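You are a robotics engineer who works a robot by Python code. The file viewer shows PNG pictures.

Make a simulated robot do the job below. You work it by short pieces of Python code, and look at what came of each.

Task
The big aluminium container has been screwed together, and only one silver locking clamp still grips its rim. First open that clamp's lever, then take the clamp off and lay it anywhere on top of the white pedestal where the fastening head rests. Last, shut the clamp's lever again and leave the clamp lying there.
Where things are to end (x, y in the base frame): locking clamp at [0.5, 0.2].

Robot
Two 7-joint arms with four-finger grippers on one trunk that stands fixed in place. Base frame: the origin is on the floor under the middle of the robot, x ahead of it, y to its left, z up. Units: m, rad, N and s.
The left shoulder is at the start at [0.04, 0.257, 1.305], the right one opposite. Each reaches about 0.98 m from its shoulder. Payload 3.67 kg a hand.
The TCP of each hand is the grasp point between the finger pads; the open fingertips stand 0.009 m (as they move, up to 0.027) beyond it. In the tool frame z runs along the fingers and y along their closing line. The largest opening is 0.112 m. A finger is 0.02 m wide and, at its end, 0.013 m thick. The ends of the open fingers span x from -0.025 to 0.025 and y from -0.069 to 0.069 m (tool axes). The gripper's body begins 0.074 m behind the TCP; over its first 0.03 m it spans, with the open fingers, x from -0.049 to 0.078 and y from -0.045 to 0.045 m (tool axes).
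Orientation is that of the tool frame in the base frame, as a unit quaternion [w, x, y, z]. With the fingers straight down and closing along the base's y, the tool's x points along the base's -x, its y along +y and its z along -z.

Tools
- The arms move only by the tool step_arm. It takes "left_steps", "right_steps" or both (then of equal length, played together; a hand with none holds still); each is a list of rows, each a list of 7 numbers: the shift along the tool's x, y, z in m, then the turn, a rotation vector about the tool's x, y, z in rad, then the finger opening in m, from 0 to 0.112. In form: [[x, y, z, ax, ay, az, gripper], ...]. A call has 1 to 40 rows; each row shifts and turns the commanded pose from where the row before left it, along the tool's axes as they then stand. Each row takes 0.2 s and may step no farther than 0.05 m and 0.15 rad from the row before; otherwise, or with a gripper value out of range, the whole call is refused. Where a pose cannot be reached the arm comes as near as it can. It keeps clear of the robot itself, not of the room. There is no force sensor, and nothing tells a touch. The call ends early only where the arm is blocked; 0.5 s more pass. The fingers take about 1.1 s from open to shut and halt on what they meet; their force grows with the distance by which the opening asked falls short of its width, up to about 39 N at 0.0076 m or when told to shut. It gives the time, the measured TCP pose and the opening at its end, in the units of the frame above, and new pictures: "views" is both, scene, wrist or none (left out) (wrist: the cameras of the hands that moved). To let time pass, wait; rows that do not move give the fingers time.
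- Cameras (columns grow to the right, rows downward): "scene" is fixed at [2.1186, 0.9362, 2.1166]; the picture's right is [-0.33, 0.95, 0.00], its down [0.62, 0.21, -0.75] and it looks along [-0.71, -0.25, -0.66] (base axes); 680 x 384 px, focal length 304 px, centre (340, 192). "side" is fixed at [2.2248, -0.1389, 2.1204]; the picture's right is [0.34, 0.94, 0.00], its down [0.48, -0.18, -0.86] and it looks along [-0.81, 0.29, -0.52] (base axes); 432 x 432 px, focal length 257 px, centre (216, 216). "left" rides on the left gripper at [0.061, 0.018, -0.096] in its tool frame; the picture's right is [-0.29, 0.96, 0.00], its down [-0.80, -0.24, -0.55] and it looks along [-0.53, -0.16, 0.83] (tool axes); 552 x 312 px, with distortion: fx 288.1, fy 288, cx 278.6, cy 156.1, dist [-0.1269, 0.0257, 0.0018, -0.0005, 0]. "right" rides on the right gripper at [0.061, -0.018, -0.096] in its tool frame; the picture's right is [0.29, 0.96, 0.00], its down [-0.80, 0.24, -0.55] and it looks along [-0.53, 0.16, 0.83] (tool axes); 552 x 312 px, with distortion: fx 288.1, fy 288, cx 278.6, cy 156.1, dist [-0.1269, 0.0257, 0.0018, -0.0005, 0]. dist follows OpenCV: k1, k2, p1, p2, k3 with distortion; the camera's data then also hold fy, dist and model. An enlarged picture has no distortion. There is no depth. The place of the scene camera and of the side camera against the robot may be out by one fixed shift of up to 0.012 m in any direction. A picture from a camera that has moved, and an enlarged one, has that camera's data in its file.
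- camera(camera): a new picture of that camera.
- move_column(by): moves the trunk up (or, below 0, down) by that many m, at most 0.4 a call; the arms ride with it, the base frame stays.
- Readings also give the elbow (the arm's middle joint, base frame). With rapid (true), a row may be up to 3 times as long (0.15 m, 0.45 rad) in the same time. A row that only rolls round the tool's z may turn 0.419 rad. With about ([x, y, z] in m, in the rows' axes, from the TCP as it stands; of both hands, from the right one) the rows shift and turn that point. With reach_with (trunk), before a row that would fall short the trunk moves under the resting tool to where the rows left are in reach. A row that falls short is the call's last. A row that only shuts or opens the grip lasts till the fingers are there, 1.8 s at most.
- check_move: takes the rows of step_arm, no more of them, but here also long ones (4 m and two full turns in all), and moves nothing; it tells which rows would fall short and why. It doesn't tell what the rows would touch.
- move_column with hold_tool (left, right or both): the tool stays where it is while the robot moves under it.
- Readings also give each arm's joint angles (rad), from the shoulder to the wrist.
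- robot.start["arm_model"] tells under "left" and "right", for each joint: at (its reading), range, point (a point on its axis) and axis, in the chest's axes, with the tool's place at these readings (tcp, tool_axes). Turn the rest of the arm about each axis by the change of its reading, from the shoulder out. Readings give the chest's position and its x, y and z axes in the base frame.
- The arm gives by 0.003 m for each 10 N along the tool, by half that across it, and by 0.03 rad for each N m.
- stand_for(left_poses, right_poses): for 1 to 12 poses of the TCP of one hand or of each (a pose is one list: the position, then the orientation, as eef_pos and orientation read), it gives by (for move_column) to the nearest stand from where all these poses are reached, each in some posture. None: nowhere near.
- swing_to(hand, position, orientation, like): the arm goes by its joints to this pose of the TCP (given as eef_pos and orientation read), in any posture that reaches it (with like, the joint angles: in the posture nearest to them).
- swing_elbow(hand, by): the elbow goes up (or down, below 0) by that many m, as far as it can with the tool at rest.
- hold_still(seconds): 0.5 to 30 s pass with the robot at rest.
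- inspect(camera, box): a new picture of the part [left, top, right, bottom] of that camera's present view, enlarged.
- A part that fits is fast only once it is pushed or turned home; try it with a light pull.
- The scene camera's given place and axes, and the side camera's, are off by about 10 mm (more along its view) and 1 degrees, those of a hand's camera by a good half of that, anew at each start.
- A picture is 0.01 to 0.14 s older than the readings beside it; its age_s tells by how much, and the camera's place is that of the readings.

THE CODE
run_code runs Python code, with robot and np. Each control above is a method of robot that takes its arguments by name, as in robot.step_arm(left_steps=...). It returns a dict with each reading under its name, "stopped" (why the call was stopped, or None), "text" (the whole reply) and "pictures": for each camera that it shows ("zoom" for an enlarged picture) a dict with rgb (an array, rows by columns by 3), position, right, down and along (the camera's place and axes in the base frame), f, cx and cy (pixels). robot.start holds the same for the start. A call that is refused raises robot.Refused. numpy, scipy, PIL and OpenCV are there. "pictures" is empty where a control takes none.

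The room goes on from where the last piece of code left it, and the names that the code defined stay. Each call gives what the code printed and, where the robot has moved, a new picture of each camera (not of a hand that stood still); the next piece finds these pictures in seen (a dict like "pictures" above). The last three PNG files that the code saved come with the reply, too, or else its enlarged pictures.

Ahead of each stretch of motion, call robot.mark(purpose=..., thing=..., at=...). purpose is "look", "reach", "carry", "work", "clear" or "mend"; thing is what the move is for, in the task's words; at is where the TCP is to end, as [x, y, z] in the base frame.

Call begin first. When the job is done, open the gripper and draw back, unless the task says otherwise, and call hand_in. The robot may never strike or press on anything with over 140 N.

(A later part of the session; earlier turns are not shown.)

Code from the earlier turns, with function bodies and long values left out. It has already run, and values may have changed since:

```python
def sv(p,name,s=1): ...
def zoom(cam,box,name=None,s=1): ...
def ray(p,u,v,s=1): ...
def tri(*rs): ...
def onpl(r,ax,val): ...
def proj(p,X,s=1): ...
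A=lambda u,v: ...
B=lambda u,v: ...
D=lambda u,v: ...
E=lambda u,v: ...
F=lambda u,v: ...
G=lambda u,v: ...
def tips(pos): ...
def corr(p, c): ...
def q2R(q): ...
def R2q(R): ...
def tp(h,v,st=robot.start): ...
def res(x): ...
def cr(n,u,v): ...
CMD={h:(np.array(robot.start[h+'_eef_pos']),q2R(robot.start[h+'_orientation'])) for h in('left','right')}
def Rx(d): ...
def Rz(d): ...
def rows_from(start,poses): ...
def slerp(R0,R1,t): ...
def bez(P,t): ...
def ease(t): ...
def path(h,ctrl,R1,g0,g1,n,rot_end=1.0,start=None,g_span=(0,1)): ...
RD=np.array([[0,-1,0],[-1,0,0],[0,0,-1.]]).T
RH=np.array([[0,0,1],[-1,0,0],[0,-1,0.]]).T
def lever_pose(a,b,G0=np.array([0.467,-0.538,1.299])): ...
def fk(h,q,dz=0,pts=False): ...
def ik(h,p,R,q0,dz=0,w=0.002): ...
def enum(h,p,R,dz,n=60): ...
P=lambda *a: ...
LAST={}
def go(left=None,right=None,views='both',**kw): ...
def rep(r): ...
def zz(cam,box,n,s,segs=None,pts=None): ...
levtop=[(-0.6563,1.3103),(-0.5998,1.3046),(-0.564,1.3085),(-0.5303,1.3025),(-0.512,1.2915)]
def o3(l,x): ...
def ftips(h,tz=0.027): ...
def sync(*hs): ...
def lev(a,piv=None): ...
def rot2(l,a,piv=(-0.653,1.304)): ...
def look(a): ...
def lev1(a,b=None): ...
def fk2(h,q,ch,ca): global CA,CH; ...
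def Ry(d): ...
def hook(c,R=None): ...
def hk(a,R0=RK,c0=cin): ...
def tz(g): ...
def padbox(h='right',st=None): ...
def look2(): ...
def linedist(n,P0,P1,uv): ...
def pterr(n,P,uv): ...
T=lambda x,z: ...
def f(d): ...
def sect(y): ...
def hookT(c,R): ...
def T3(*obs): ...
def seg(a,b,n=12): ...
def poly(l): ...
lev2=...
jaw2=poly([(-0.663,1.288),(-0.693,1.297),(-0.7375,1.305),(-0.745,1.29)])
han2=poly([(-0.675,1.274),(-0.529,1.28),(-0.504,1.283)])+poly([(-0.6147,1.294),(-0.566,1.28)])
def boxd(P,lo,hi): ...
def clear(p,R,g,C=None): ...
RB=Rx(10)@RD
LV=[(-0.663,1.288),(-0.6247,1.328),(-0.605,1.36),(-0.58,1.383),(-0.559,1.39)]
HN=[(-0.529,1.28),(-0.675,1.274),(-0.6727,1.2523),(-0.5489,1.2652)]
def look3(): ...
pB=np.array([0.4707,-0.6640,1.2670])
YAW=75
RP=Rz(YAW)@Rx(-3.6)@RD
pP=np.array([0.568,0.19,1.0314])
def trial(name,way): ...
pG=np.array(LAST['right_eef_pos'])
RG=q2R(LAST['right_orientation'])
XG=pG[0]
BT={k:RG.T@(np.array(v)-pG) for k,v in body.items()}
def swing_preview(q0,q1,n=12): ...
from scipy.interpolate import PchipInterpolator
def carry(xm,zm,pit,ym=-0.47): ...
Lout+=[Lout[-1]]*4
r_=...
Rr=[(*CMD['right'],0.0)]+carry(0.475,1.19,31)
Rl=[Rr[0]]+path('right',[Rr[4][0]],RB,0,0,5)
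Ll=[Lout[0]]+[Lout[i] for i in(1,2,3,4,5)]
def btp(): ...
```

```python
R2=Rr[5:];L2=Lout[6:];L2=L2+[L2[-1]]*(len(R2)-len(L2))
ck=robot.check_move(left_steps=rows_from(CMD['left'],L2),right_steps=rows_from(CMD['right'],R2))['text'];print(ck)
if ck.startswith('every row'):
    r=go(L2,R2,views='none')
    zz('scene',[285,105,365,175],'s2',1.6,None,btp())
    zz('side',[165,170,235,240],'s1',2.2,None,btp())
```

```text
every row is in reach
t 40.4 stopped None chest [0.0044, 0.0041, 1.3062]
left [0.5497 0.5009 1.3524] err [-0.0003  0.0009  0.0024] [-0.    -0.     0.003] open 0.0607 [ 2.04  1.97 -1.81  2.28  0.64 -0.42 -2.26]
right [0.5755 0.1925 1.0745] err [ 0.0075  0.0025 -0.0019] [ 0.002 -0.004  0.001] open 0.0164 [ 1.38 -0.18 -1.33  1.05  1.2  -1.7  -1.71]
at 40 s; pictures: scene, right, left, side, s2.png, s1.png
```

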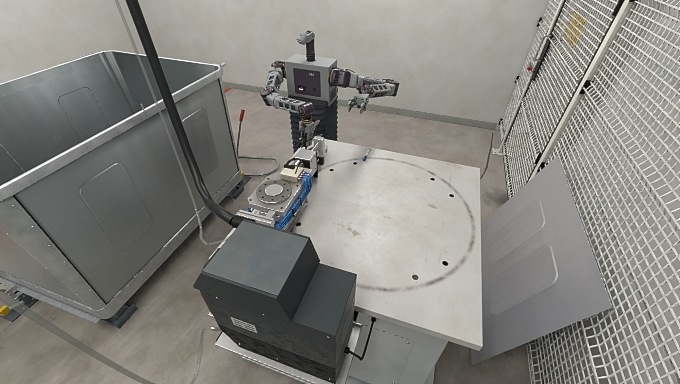

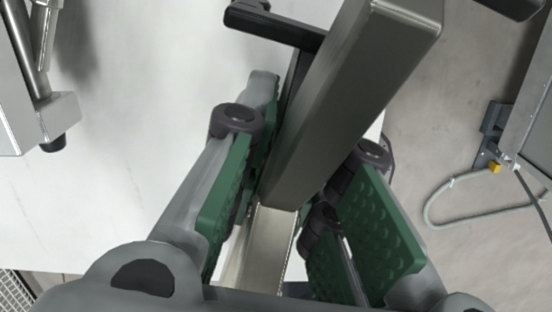

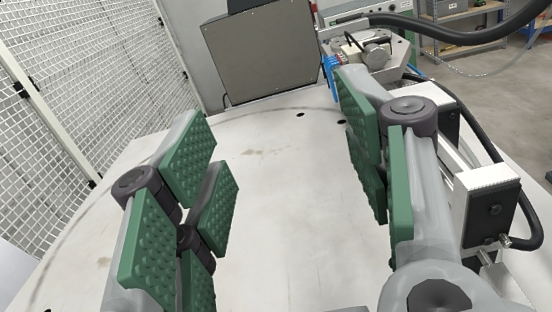

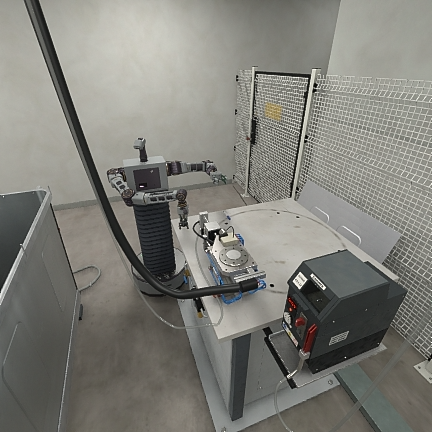

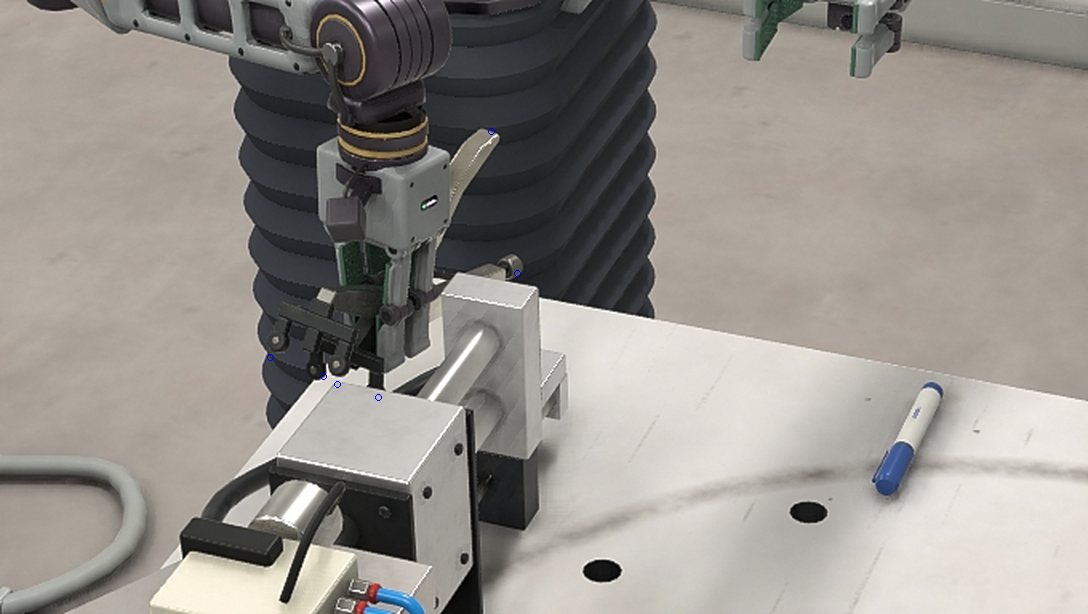

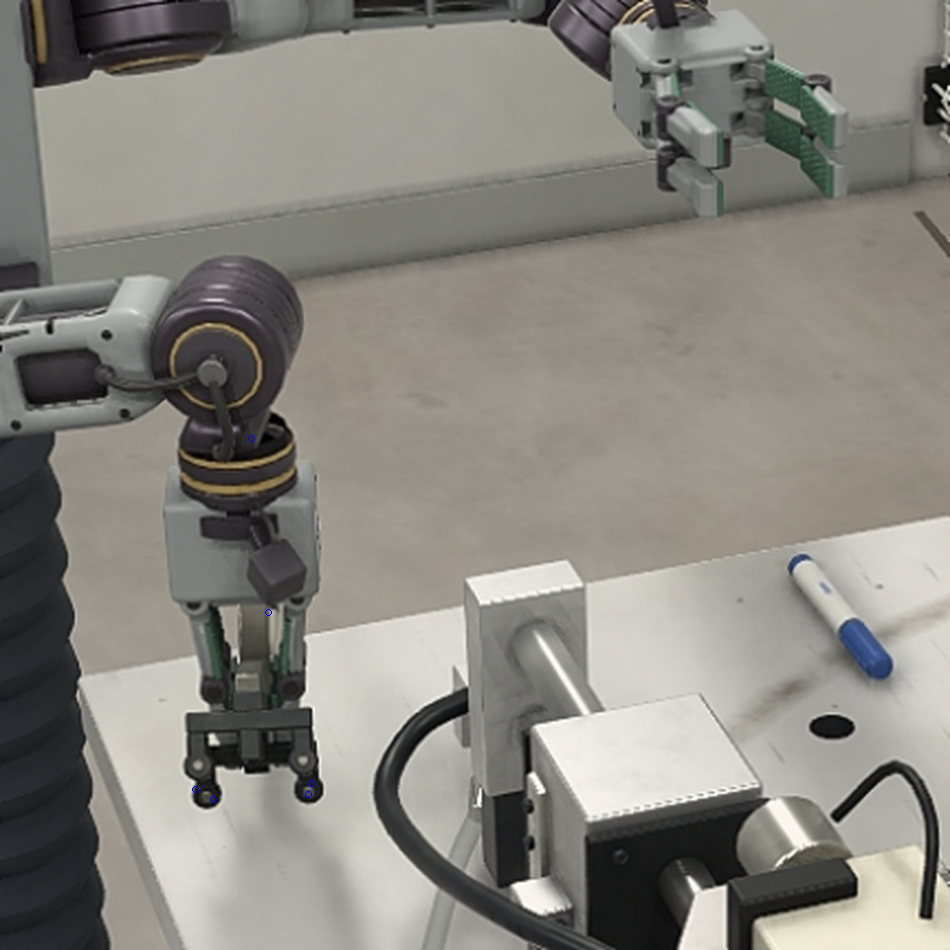

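```python
print({k:p.round(4) for k,p in zip(BT,btp())})
p0=CMD['right'][0].copy()
r=go(None,[(p0+[-0.002*d/0.042,0,-d],RP,0.0) for d in(0.008,0.019,0.029,0.036,0.040,0.042)],views='none')
print({k:p.round(4) for k,p in zip(BT,btp())},r['chest axes'])
zz('scene',[295,125,335,160],'s2',1.6,None,btp())
zz('side',[168,210,200,242],'s1',2.2,None,btp())
zz('right',[150,0,420,150],'r1',2)
```

```text
{'foot+': array([0.6288, 0.2051, 1.0417]), 'foot-': array([0.6153, 0.1549, 1.0415]), 'in+': array([0.676 , 0.1975, 1.0804]), 'in-': array([0.6599, 0.1376, 1.0802]), 'knob': array([0.4235, 0.2336, 1.0377]), 'tip': array([0.4473, 0.2268, 1.1696])}
t 41.9 stopped None chest [0.0042, 0.0041, 1.3062]
left [0.5496 0.5011 1.3524] err [-0.0004  0.0011  0.0024] [0.    0.001 0.003] open 0.0607 [ 2.04  1.97 -1.81  2.28  0.64 -0.42 -2.26]
right [0.5728 0.1887 1.0338] err [ 0.0068 -0.0013 -0.0006] [ 0.003  0.004 -0.001] open 0.0164 [ 1.33 -0.16 -1.36  1.06  1.17 -1.66 -1.71]
{'foot+': array([0.6259, 0.2013, 1.0006]), 'foot-': array([0.6123, 0.1511, 1.0005]), 'in+': array([0.6734, 0.1935, 1.0389]), 'in-': array([0.6571, 0.1336, 1.0387]), 'knob': array([0.4206, 0.2302, 0.9982]), 'tip': array([0.4454, 0.2231, 1.1299])} [[1.0, 0.0, -0.0041], [0.0, 1.0, -0.0029], [0.0041, 0.0029, 1.0]]
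at 42 s; pictures: scene, right, left, side, s2.png, s1.png, r1.png
```

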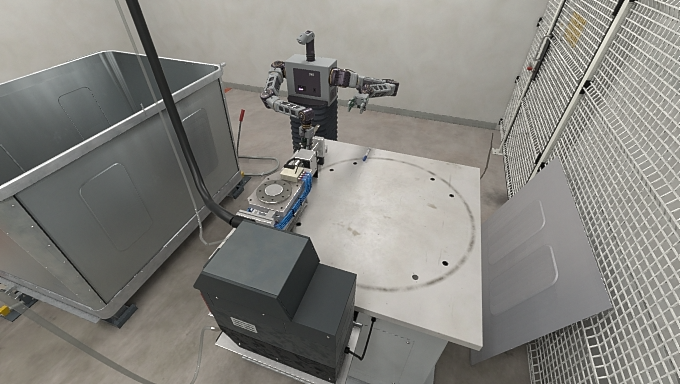

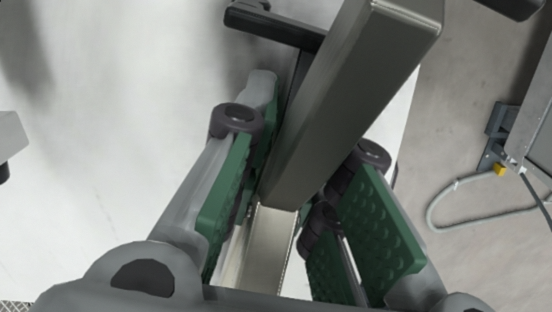

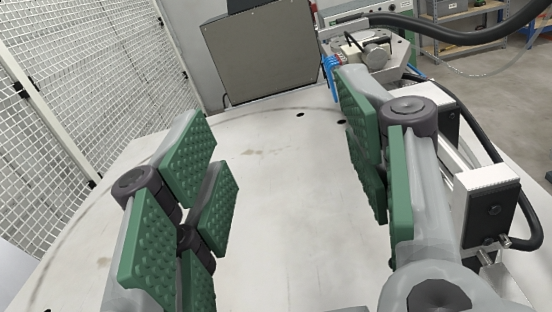

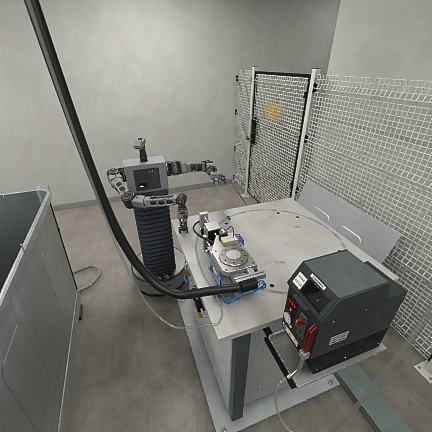

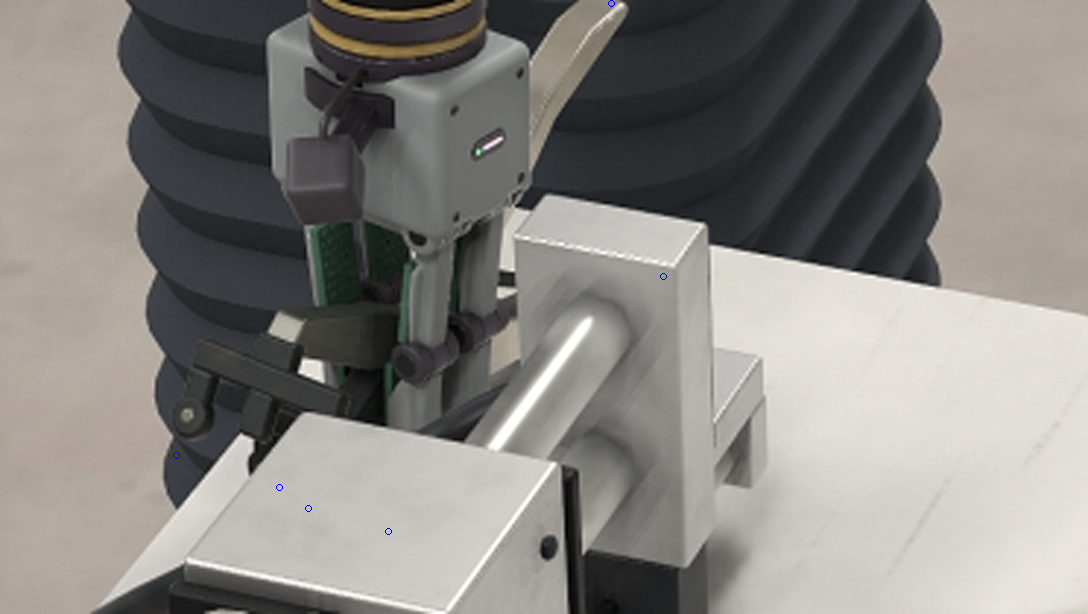

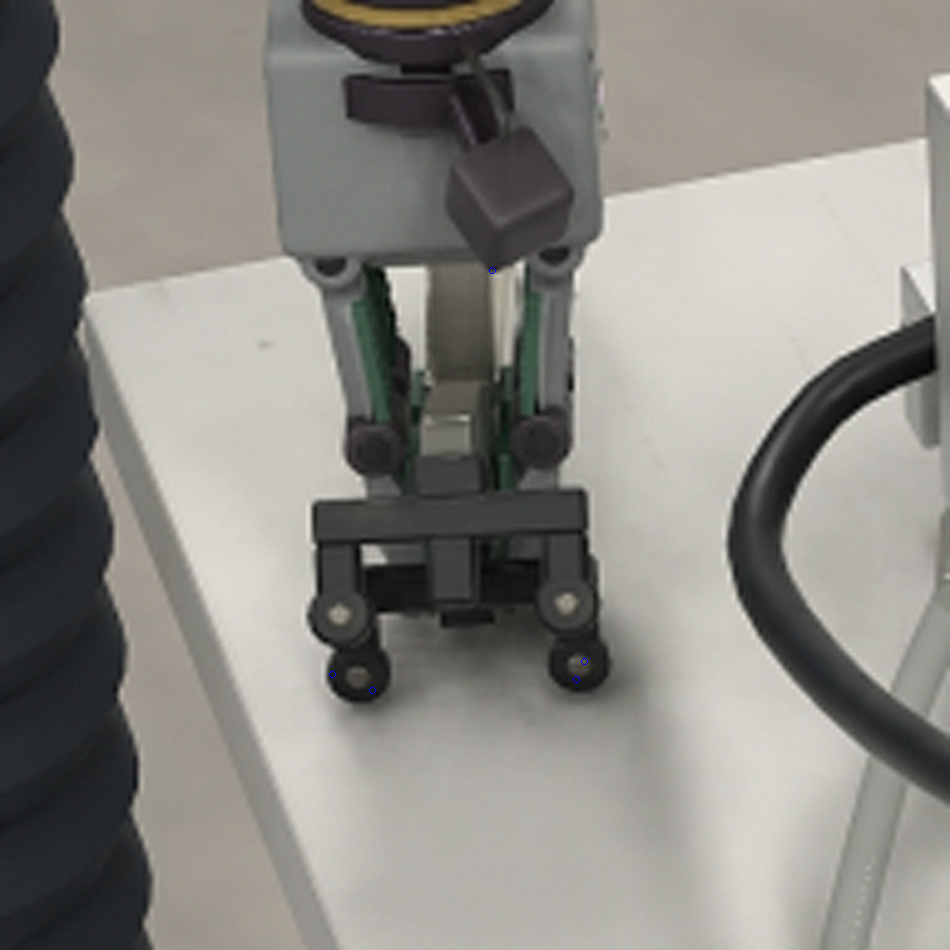

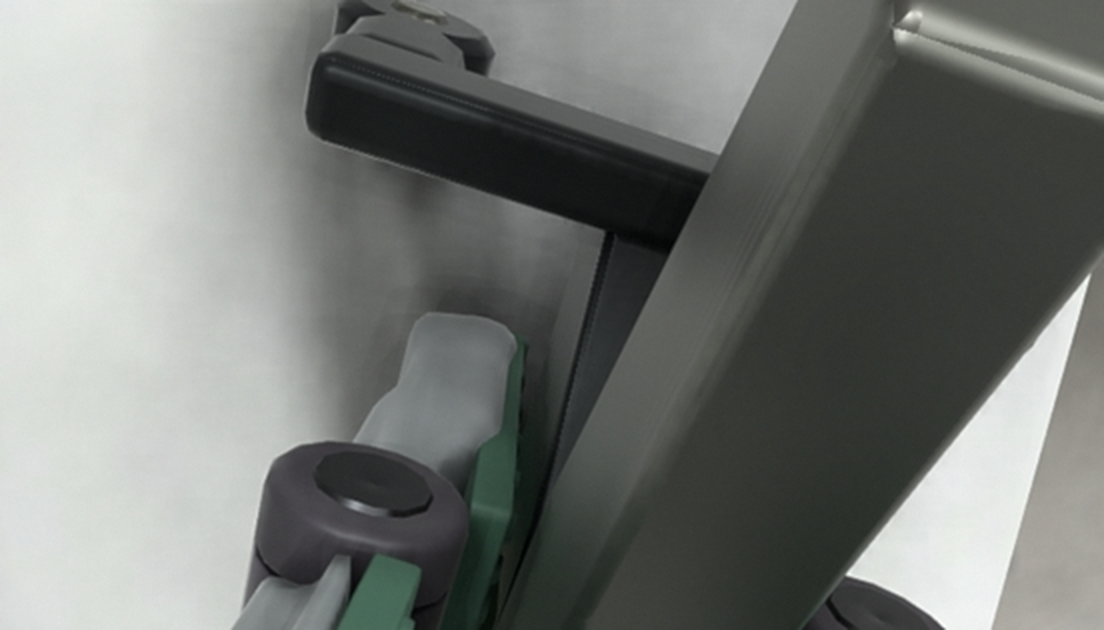

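```python
pN=np.array(LAST['right_eef_pos']);RN=q2R(LAST['right_orientation'])
def hang2now(y,z,dx=0): return pN+RN@(RG.T@(np.array([XG+dx,y,z])-pG))
a0,b0=np.array([-0.6688,1.2864]),np.array([-0.5265,1.2793]);a1,b1=np.array([-0.6699,1.2685]),np.array([-0.528,1.281])
th=np.arctan2(*(b1-a1)[::-1])-np.arctan2(*(b0-a0)[::-1]);print(np.degrees(th))
M2=np.array([[np.cos(th),-np.sin(th)],[np.sin(th),np.cos(th)]])
def orig2now(y,z): return hang2now(*(a1+M2@(np.array([y,z])-a0)))
dU=hang2now(-0.5,1.27)-hang2now(-0.7,1.27);dU[2]=0;dU/=np.linalg.norm(dU);print(dU)
uz=lambda p:np.array([(p-pN)@dU,p[2]]).round(4)
print('open',[uz(hang2now(*a)) for a in LV],uz(hang2now(-0.656,1.2885)))
print('shut',[uz(orig2now(*a)) for a in levtop],uz(orig2now(-0.653,1.304)),'knob',uz(orig2now(-0.511,1.2656)),'feet',uz(orig2now(-0.7115,1.2425)))
CLn=np.array([hang2now(y,z,dx) for y,z in lev2+jaw2+han2 for dx in(-0.009,0.009)])
RV=Rz(np.degrees(np.arctan2(-dU[0],dU[1])))@RD
EO=np.array([0.0068,-0.0005,-0.0012])     # reading minus command, unloaded
def UZ(u,z): return np.array([*(pN[:2]+dU[:2]*u),z])-EO
p0=CMD['right'][0]
P1=[(p0+[0,0,-0.0012],RP,0.0),(p0+[0,0,-0.0012],RP,0.04)]
P1+=path('right',[UZ(0.0,1.10),UZ(0.06,1.19),UZ(0.126,1.172)],RV,0.04,0.0,10,start=P1[-1][:2],g_span=(0.7,1))
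for p,R,g in P1: print(uz(p+EO),round(g,3),clear(p+EO,R,g,CLn))
print(robot.check_move(right_steps=rows_from(CMD['right'],P1+[(UZ(0.14,1.1),RV,0),(UZ(0.15,1.035),RV,0)]))['text'])
```

```text
7.8905827995448545
[-0.9648  0.263   0.    ]
open [array([0.0069, 1.0552]), array([0.0535, 1.0851]), array([0.0802, 1.1116]), array([0.1099, 1.1281]), array([0.1319, 1.1299])] [0.0138 1.054 ]
shut [array([0.0104, 1.0604]), array([0.0661, 1.0491]), array([0.1021, 1.0495]), array([0.135 , 1.0402]), array([0.1522, 1.0274])] [0.0131 1.0538] knob [0.1506 1.0015] feet [-0.0512  0.9984]
[0.0002 1.032 ] 0.0 {'body': 0.012, 'fing': 0.0, 'prox': 0.0}
[0.0002 1.032 ] 0.04 {'body': 0.012, 'fing': 0.01, 'prox': 0.01}
[0.0009 1.0453] 0.04 {'body': 0.022, 'fing': 0.01, 'prox': 0.011}
[0.0041 1.0641] 0.04 {'body': 0.033, 'fing': 0.01, 'prox': 0.014}
[0.0111 1.0868] 0.04 {'body': 0.049, 'fing': 0.011, 'prox': 0.025}
[0.0226 1.1111] 0.04 {'body': 0.065, 'fing': 0.011, 'prox': 0.034}
[0.0383 1.1342] 0.04 {'body': 0.081, 'fing': 0.013, 'prox': 0.042}
[0.057  1.1534] 0.04 {'body': 0.098, 'fing': 0.015, 'prox': 0.049}
[0.077  1.1666] 0.04 {'body': 0.11, 'fing': 0.016, 'prox': 0.054}
[0.0965 1.1732] 0.027 {'body': 0.117, 'fing': 0.017, 'prox': 0.058}
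[0.1134 1.1742] 0.013 {'body': 0.118, 'fing': 0.018, 'prox': 0.059}
[0.126 1.172] 0.0 {'body': 0.116, 'fing': 0.017, 'prox': 0.058}
every row is in reach
at 42 s; pictures: scene, side
```

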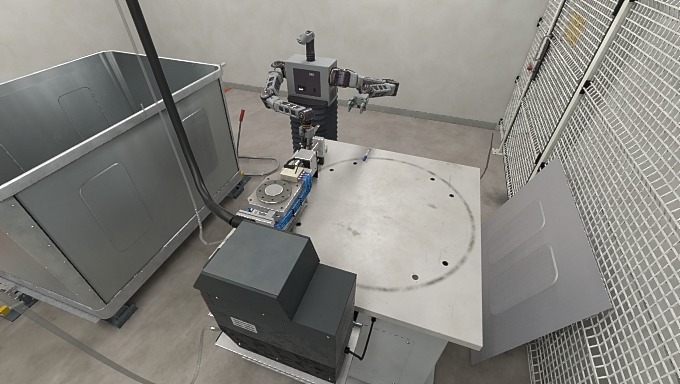

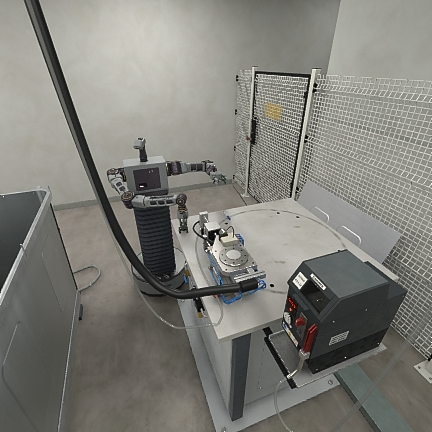

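```python
robot.mark(purpose='clear',thing='locking clamp: let it go on the pedestal',at=[float(v) for v in P1[1][0]])
r=go(None,P1[:2],views='none')
robot.mark(purpose='reach',thing="locking clamp's lever, to press it shut",at=[float(v) for v in P1[-1][0]])
r=go(None,P1[2:],views='none')
LVn=lambda dx:[hang2now(y,z,dx) for y,z in LV]
HNn=lambda dx:[hang2now(y,z,dx) for y,z in HN]
def look4():
    zz('scene',[295,115,345,160],'s2',1.6,[LVn(.009),HNn(.008)])
    zz('side',[165,202,205,242],'s1',2.2,[LVn(.009),LVn(-.009)])
    zz('right',[140,0,420,200],'r1',2,[LVn(.009),LVn(-.009)])
look4()
```

```text
t 43.2 stopped None chest [0.005, 0.0033, 1.3058]
left [0.5493 0.5009 1.3524] err [-0.0007  0.0009  0.0024] [0.    0.003 0.006] open 0.0607 [ 2.04  1.97 -1.81  2.28  0.64 -0.42 -2.26]
right [0.5712 0.1899 1.0324] err [ 0.0052 -0.0001 -0.0008] [-0.003 -0.009  0.001] open 0.0398 [ 1.32 -0.17 -1.36  1.06  1.16 -1.65 -1.7 ]
t 45.6 stopped None chest [0.004, 0.0037, 1.3029]
left [0.5488 0.5021 1.3518] err [-0.0012  0.0021  0.0018] [0.    0.    0.006] open 0.0607 [ 2.05  1.97 -1.81  2.28  0.65 -0.43 -2.28]
right [0.4491 0.2197 1.1707] err [ 0.0047 -0.0026 -0.0025] [ 0.003 -0.008 -0.007] open 0.0 [ 1.59 -0.15 -1.37  1.35  1.53 -1.77 -1.37]
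at 46 s; pictures: scene, right, left, side, s2.png, s1.png, r1.png
```

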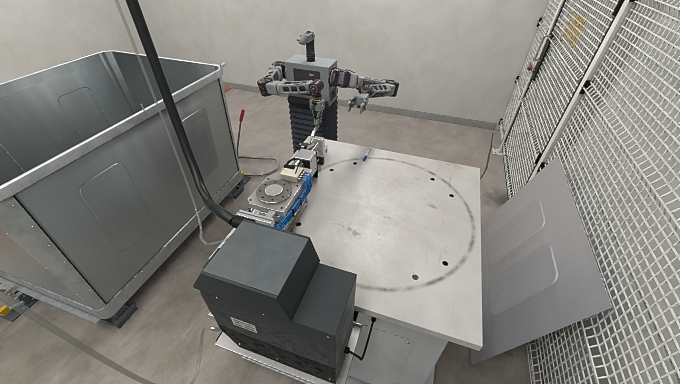

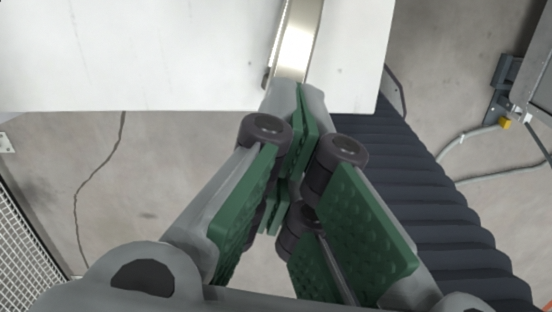

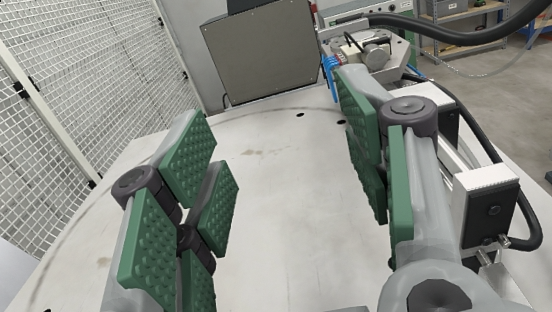

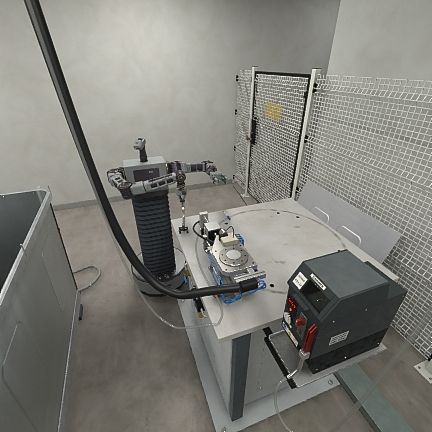

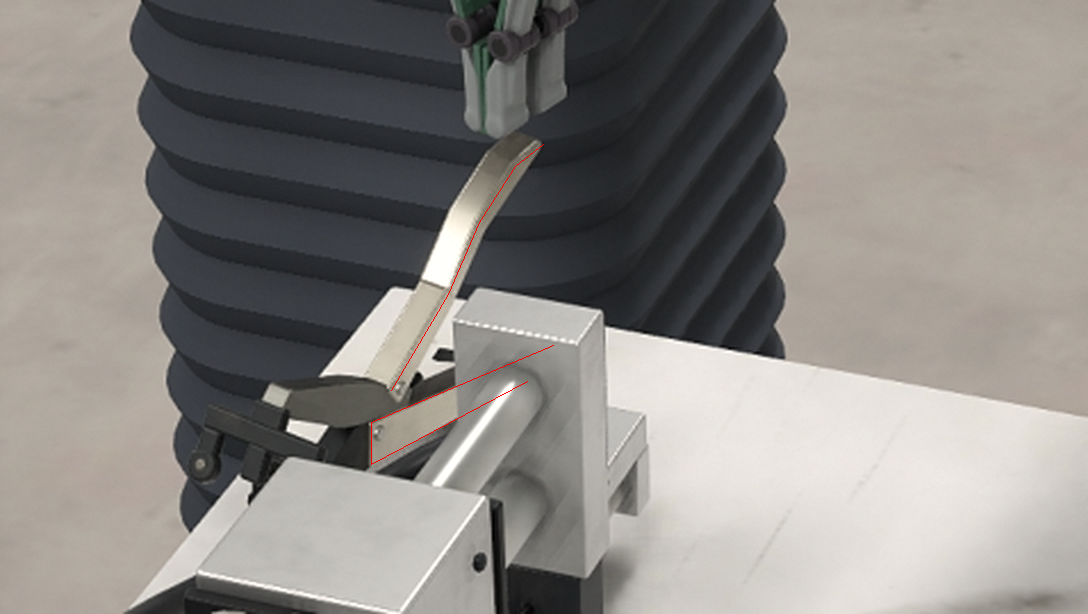

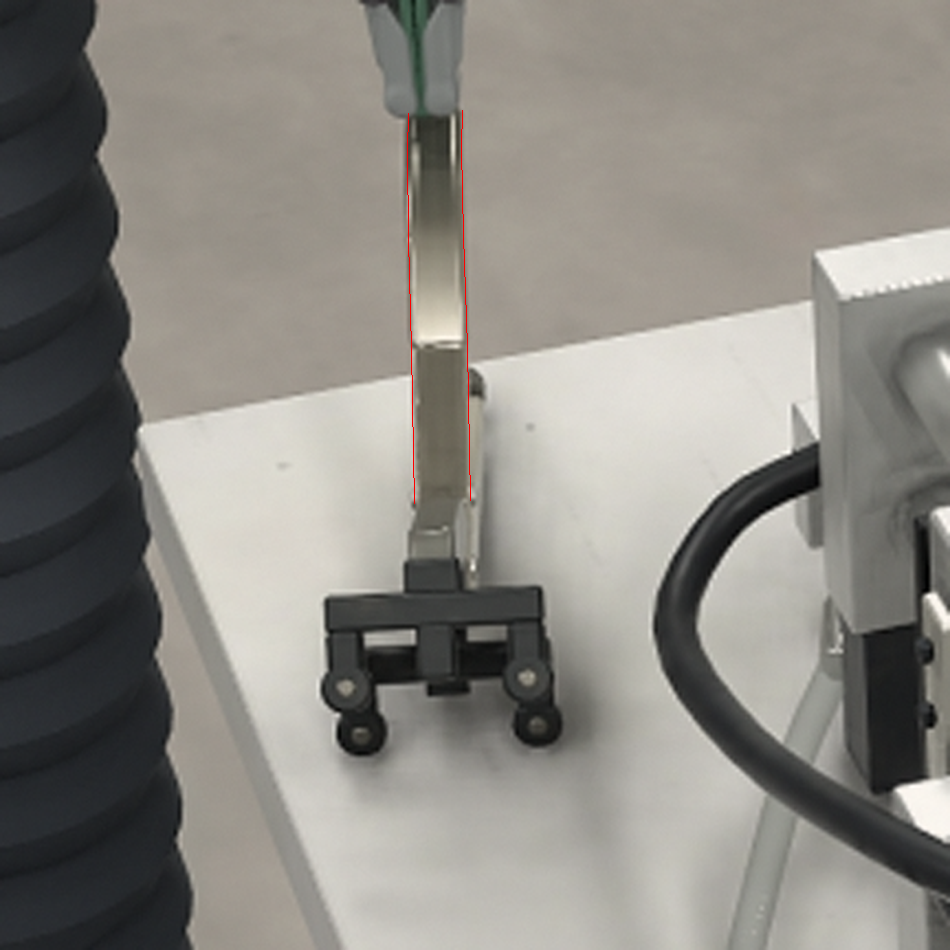

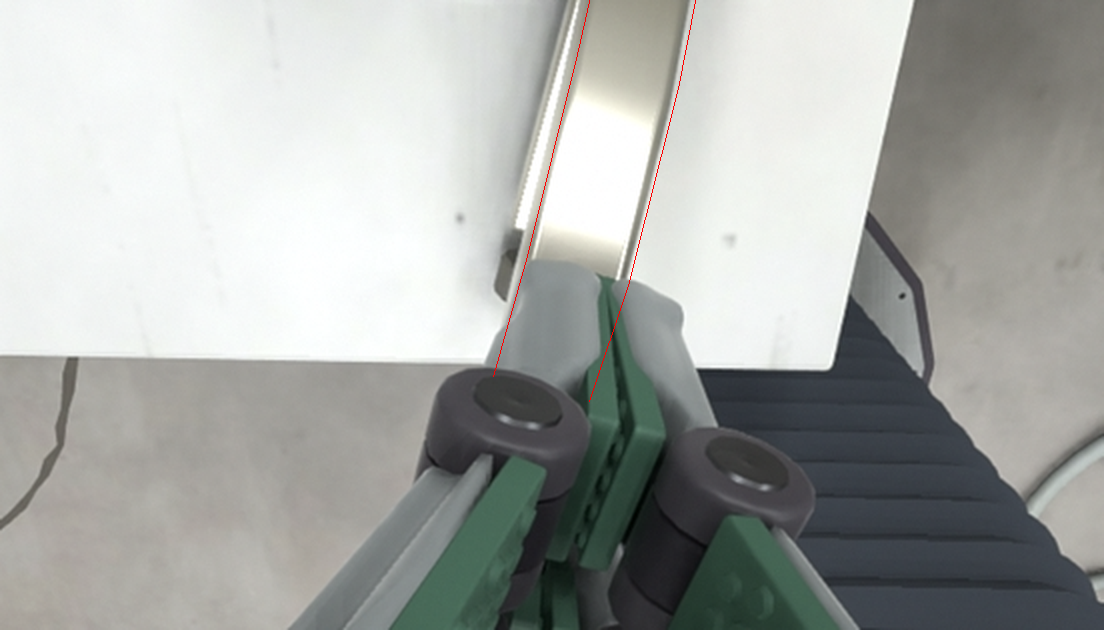

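```python
EO=np.array([0.005,-0.002,-0.002])
pv=np.array([0.0135,1.054])
LS=np.array([uz(orig2now(*a)) for a in levtop])-np.array([0.0131,1.0538])
def press(a,extra=0):
    c,s=np.cos(np.radians(a)),np.sin(np.radians(a))
    Lr=pv+LS@np.array([[c,s],[-s,c]])
    u=Lr[3,0]+0.015
    us=np.linspace(u-0.024,min(u+0.025,Lr[4,0]),30)
    z=np.interp(us,Lr[:,0],Lr[:,1]).max()+0.024
    return UZ(u,z-extra),RV,0.0
P2=[(UZ(0.1255,1.163),RV,0.0)]+[press(a) for a in(43,38,32,26,20,14,9,5,2,0)]
print([uz(p+EO) for p,_,_ in P2])
robot.mark(purpose='work',thing="press the locking clamp's lever shut",at=[float(v) for v in P2[-1][0]])
r=go(None,P2,views='none')
LSn=lambda dx:[orig2now(y,z)+dx*np.array([dU[1],-dU[0],0]) for y,z in levtop]
def look5():
    zz('scene',[295,120,340,160],'s2',1.6,[LSn(.009),HNn(.008)])
    zz('side',[167,208,201,242],'s1',2.2,[LSn(.009),LSn(-.009)])
    zz('right',[140,0,420,200],'r1',2,[LSn(.009),LSn(-.009)])
look5();print(r['chest axes'])
```

```text
[array([0.1255, 1.163 ]), array([0.1269, 1.1536]), array([0.1329, 1.1428]), array([0.1391, 1.131 ]), array([0.144 , 1.1192]), array([0.1477, 1.1069]), array([0.1501, 1.0946]), array([0.151 , 1.0847]), array([0.1511, 1.0768]), array([0.1508, 1.0709]), array([0.1504, 1.0669])]
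t 48.2 stopped None chest [0.0043, 0.0035, 1.305]
left [0.5465 0.5019 1.3517] err [-0.0035  0.0019  0.0017] [0.    0.003 0.003] open 0.0607 [ 2.05  1.97 -1.81  2.28  0.64 -0.43 -2.27]
right [0.4279 0.2287 1.0683] err [ 0.0052 -0.0016 -0.0006] [ 0.003 -0.008 -0.005] open 0.0 [ 1.46 -0.15 -1.5   1.4   1.44 -1.63 -1.33]
[[1.0, 0.0, -0.0028], [0.0, 1.0, -0.0027], [0.0028, 0.0027, 1.0]]
at 48 s; pictures: scene, right, left, side, s2.png, s1.png, r1.png
```

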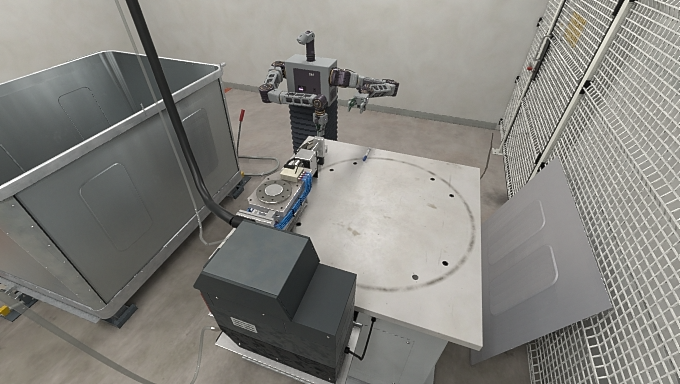

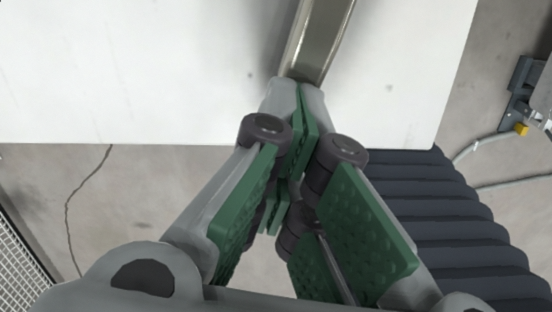

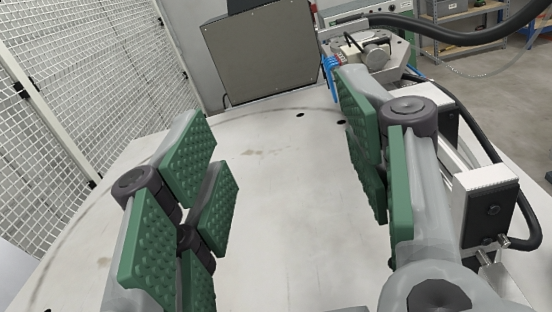

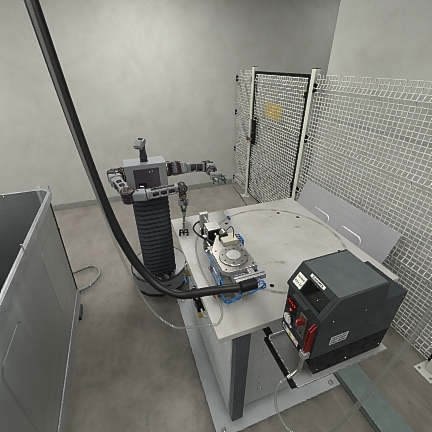

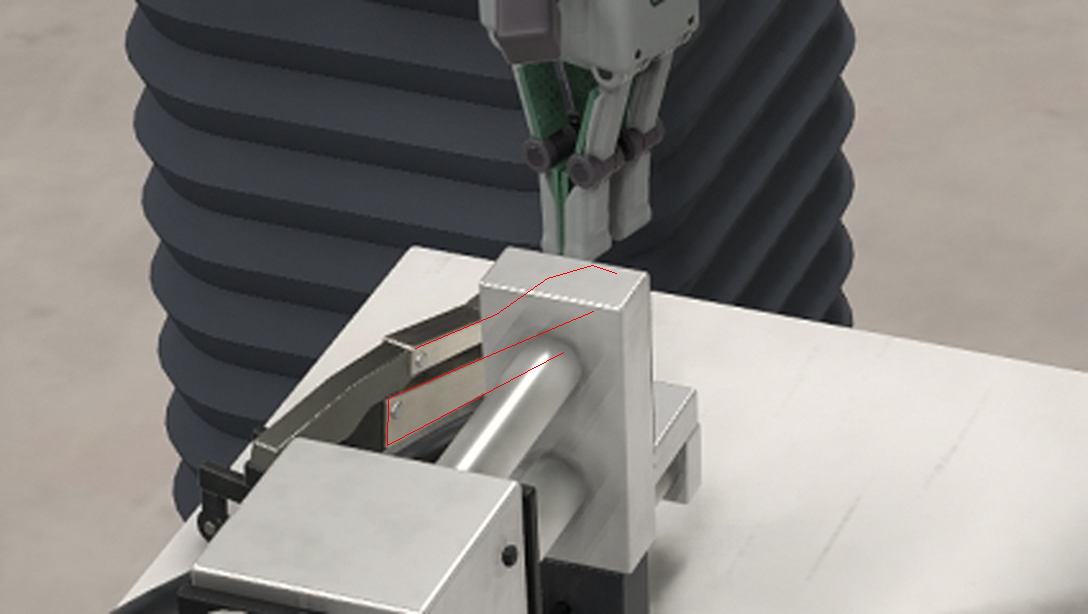

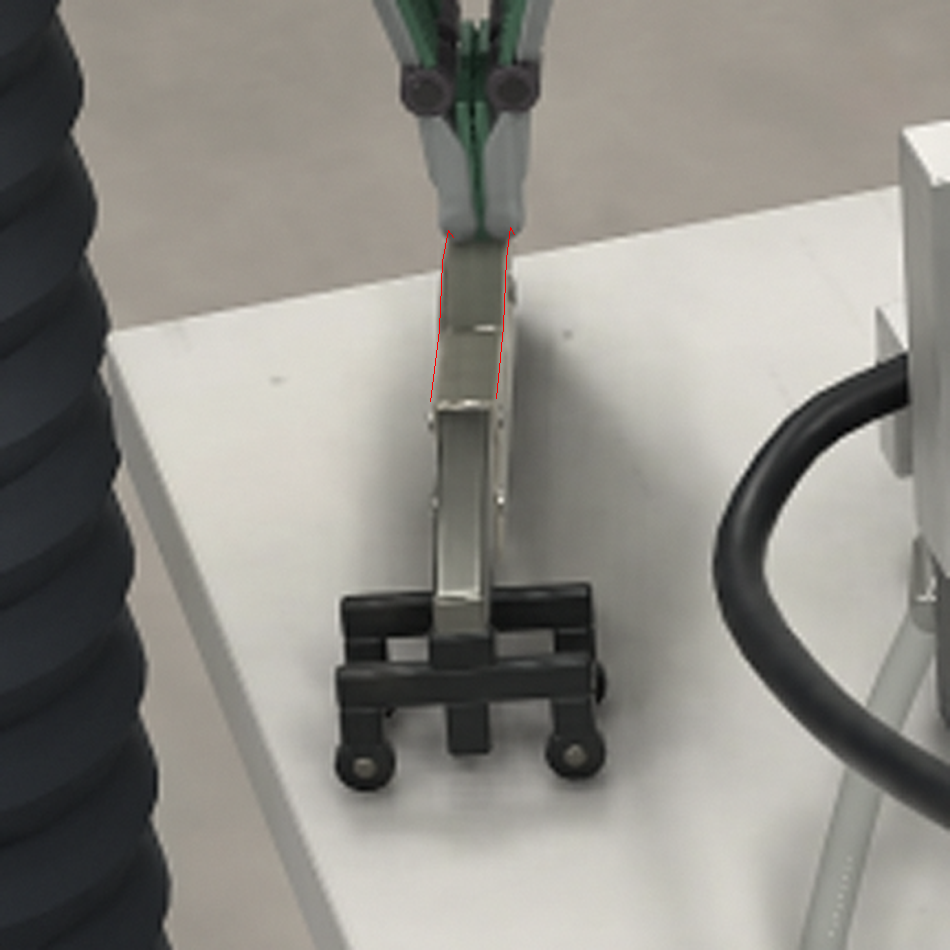

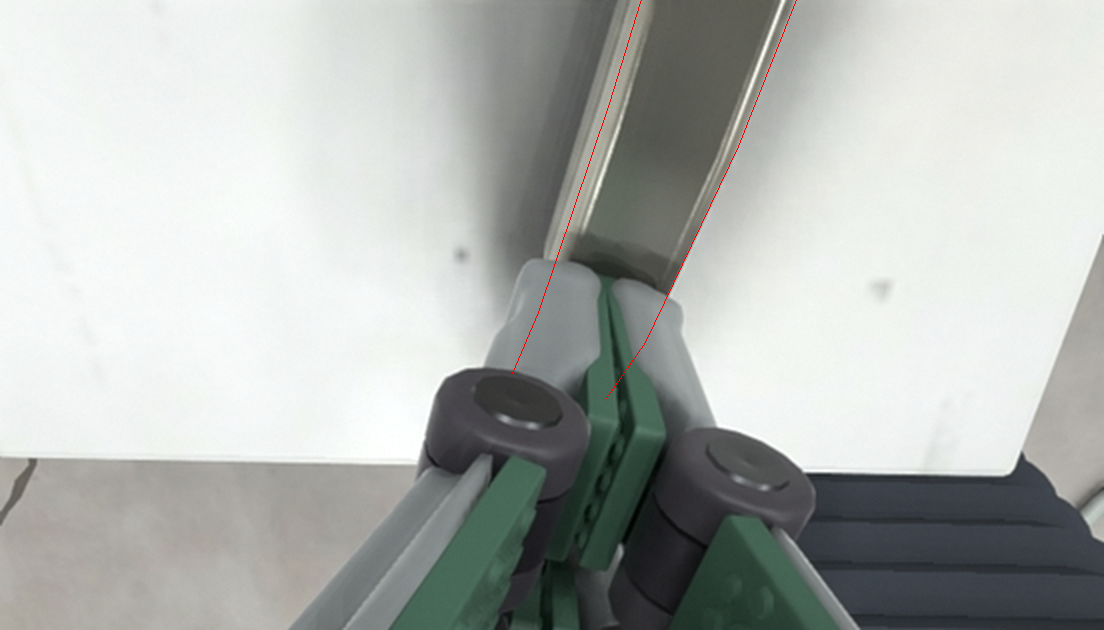

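```python
r=go(None,[press(0,0.003),press(0,0.0055)],views='none')
look5()
```

```text
t 48.8 stopped None chest [0.0038, 0.003, 1.3051]
left [0.5466 0.5017 1.3518] err [-0.0034  0.0017  0.0018] [0.001 0.001 0.004] open 0.0607 [ 2.05  1.97 -1.81  2.28  0.64 -0.43 -2.27]
right [0.4277 0.2287 1.0679] err [ 0.005  -0.0016  0.0045] [ 0.001 -0.02  -0.005] open 0.0 [ 1.46 -0.15 -1.5   1.41  1.43 -1.63 -1.32]
at 49 s; pictures: scene, left, side, s2.png, s1.png, r1.png
```

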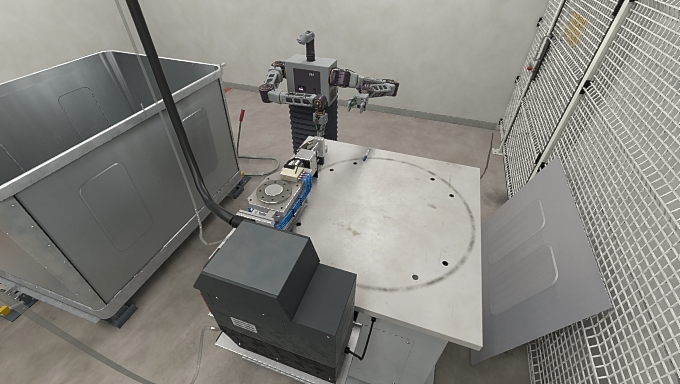

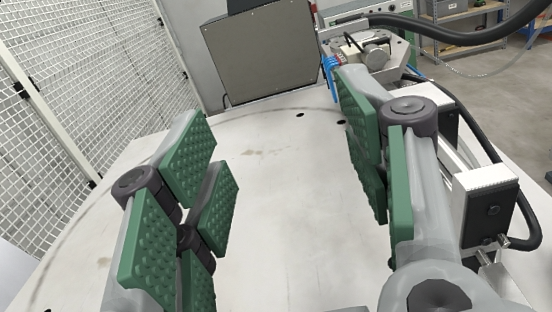

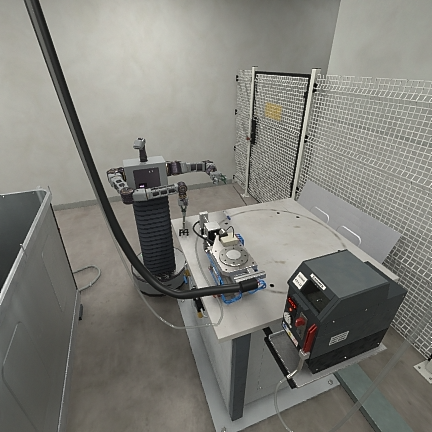

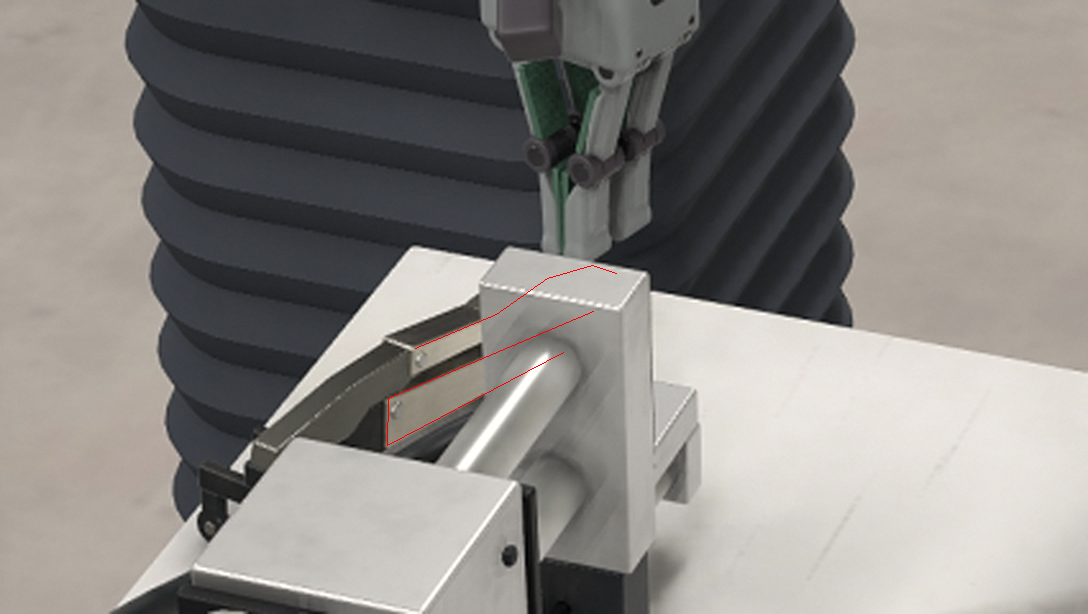

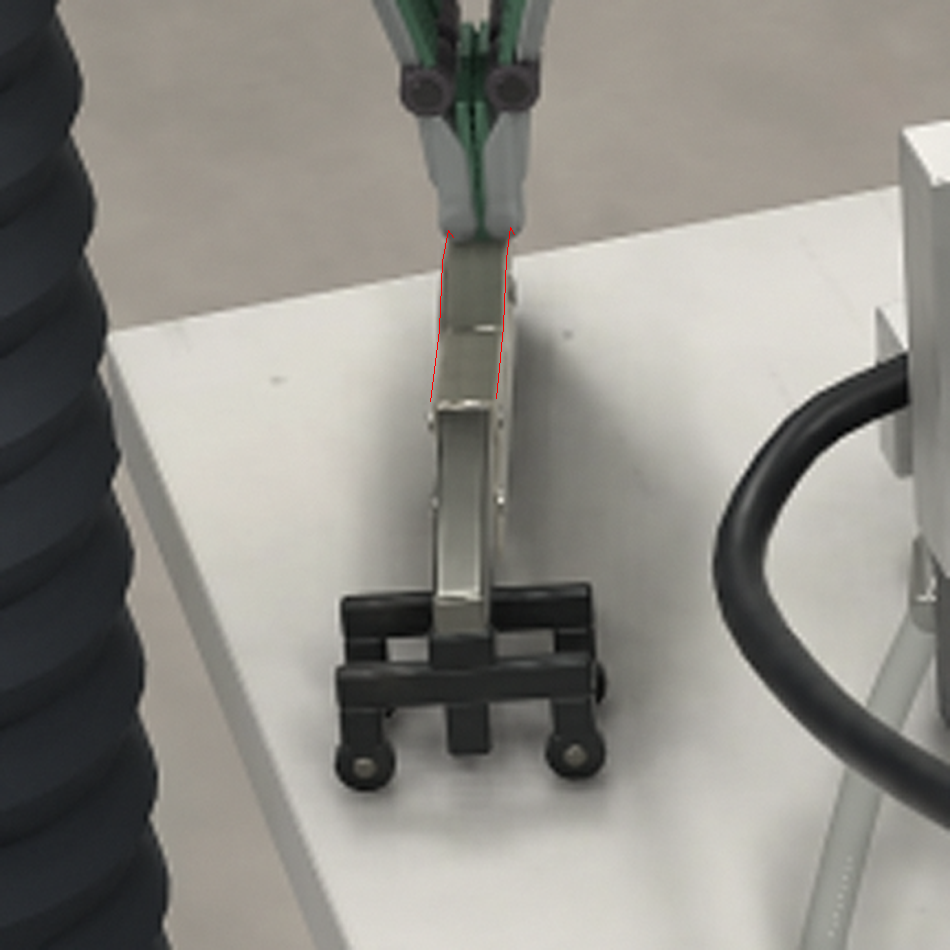

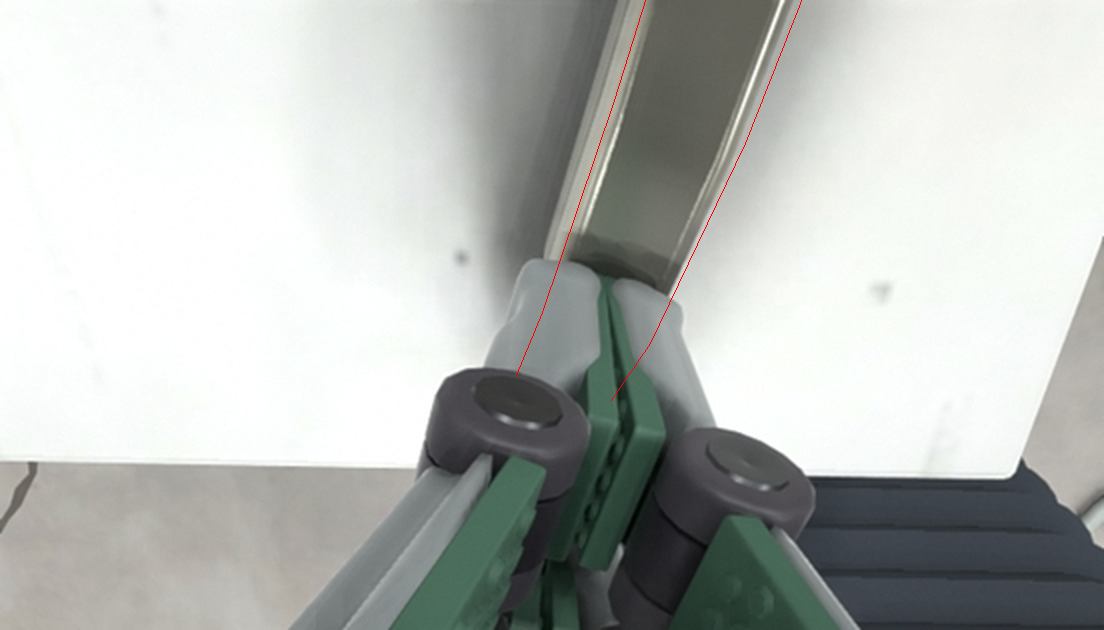

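```python
pE=UZ(0.11,1.21)+[0,-0.04,0]
robot.mark(purpose='clear',thing='locking clamp: leave it lying on the pedestal',at=[float(v) for v in pE])
p0=CMD['right'][0]
r=go(None,path('right',[p0+[0,0,0.07],pE],RV,0.0,0.1,9,g_span=(0.25,1)),views='none')
zz('scene',[295,120,340,160],'s2',1.6,[LSn(.009),HNn(.008)])
zz('side',[167,208,201,242],'s1',2.2)
zz('right',[100,0,420,200],'r1',2,[LSn(.009),LSn(-.009)])
print('centre',(orig2now(-0.745,1.28)+orig2now(-0.503,1.28))/2)
```

```text
t 51.2 stopped None chest [0.005, 0.0025, 1.2983]
left [0.5491 0.5022 1.353 ] err [-0.0009  0.0022  0.003 ] [0.    0.    0.006] open 0.0607 [ 2.04  1.96 -1.78  2.28  0.68 -0.44 -2.29]
right [0.4663 0.1808 1.2112] err [ 0.0046  0.0012 -0.0008] [ 0.003 -0.004 -0.003] open 0.0996 [ 1.67 -0.05 -1.34  1.39  1.62 -1.8  -1.41]
centre [0.5346 0.1991 1.027 ]
at 51 s; pictures: scene, right, left, side, s2.png, s1.png, r1.png
```

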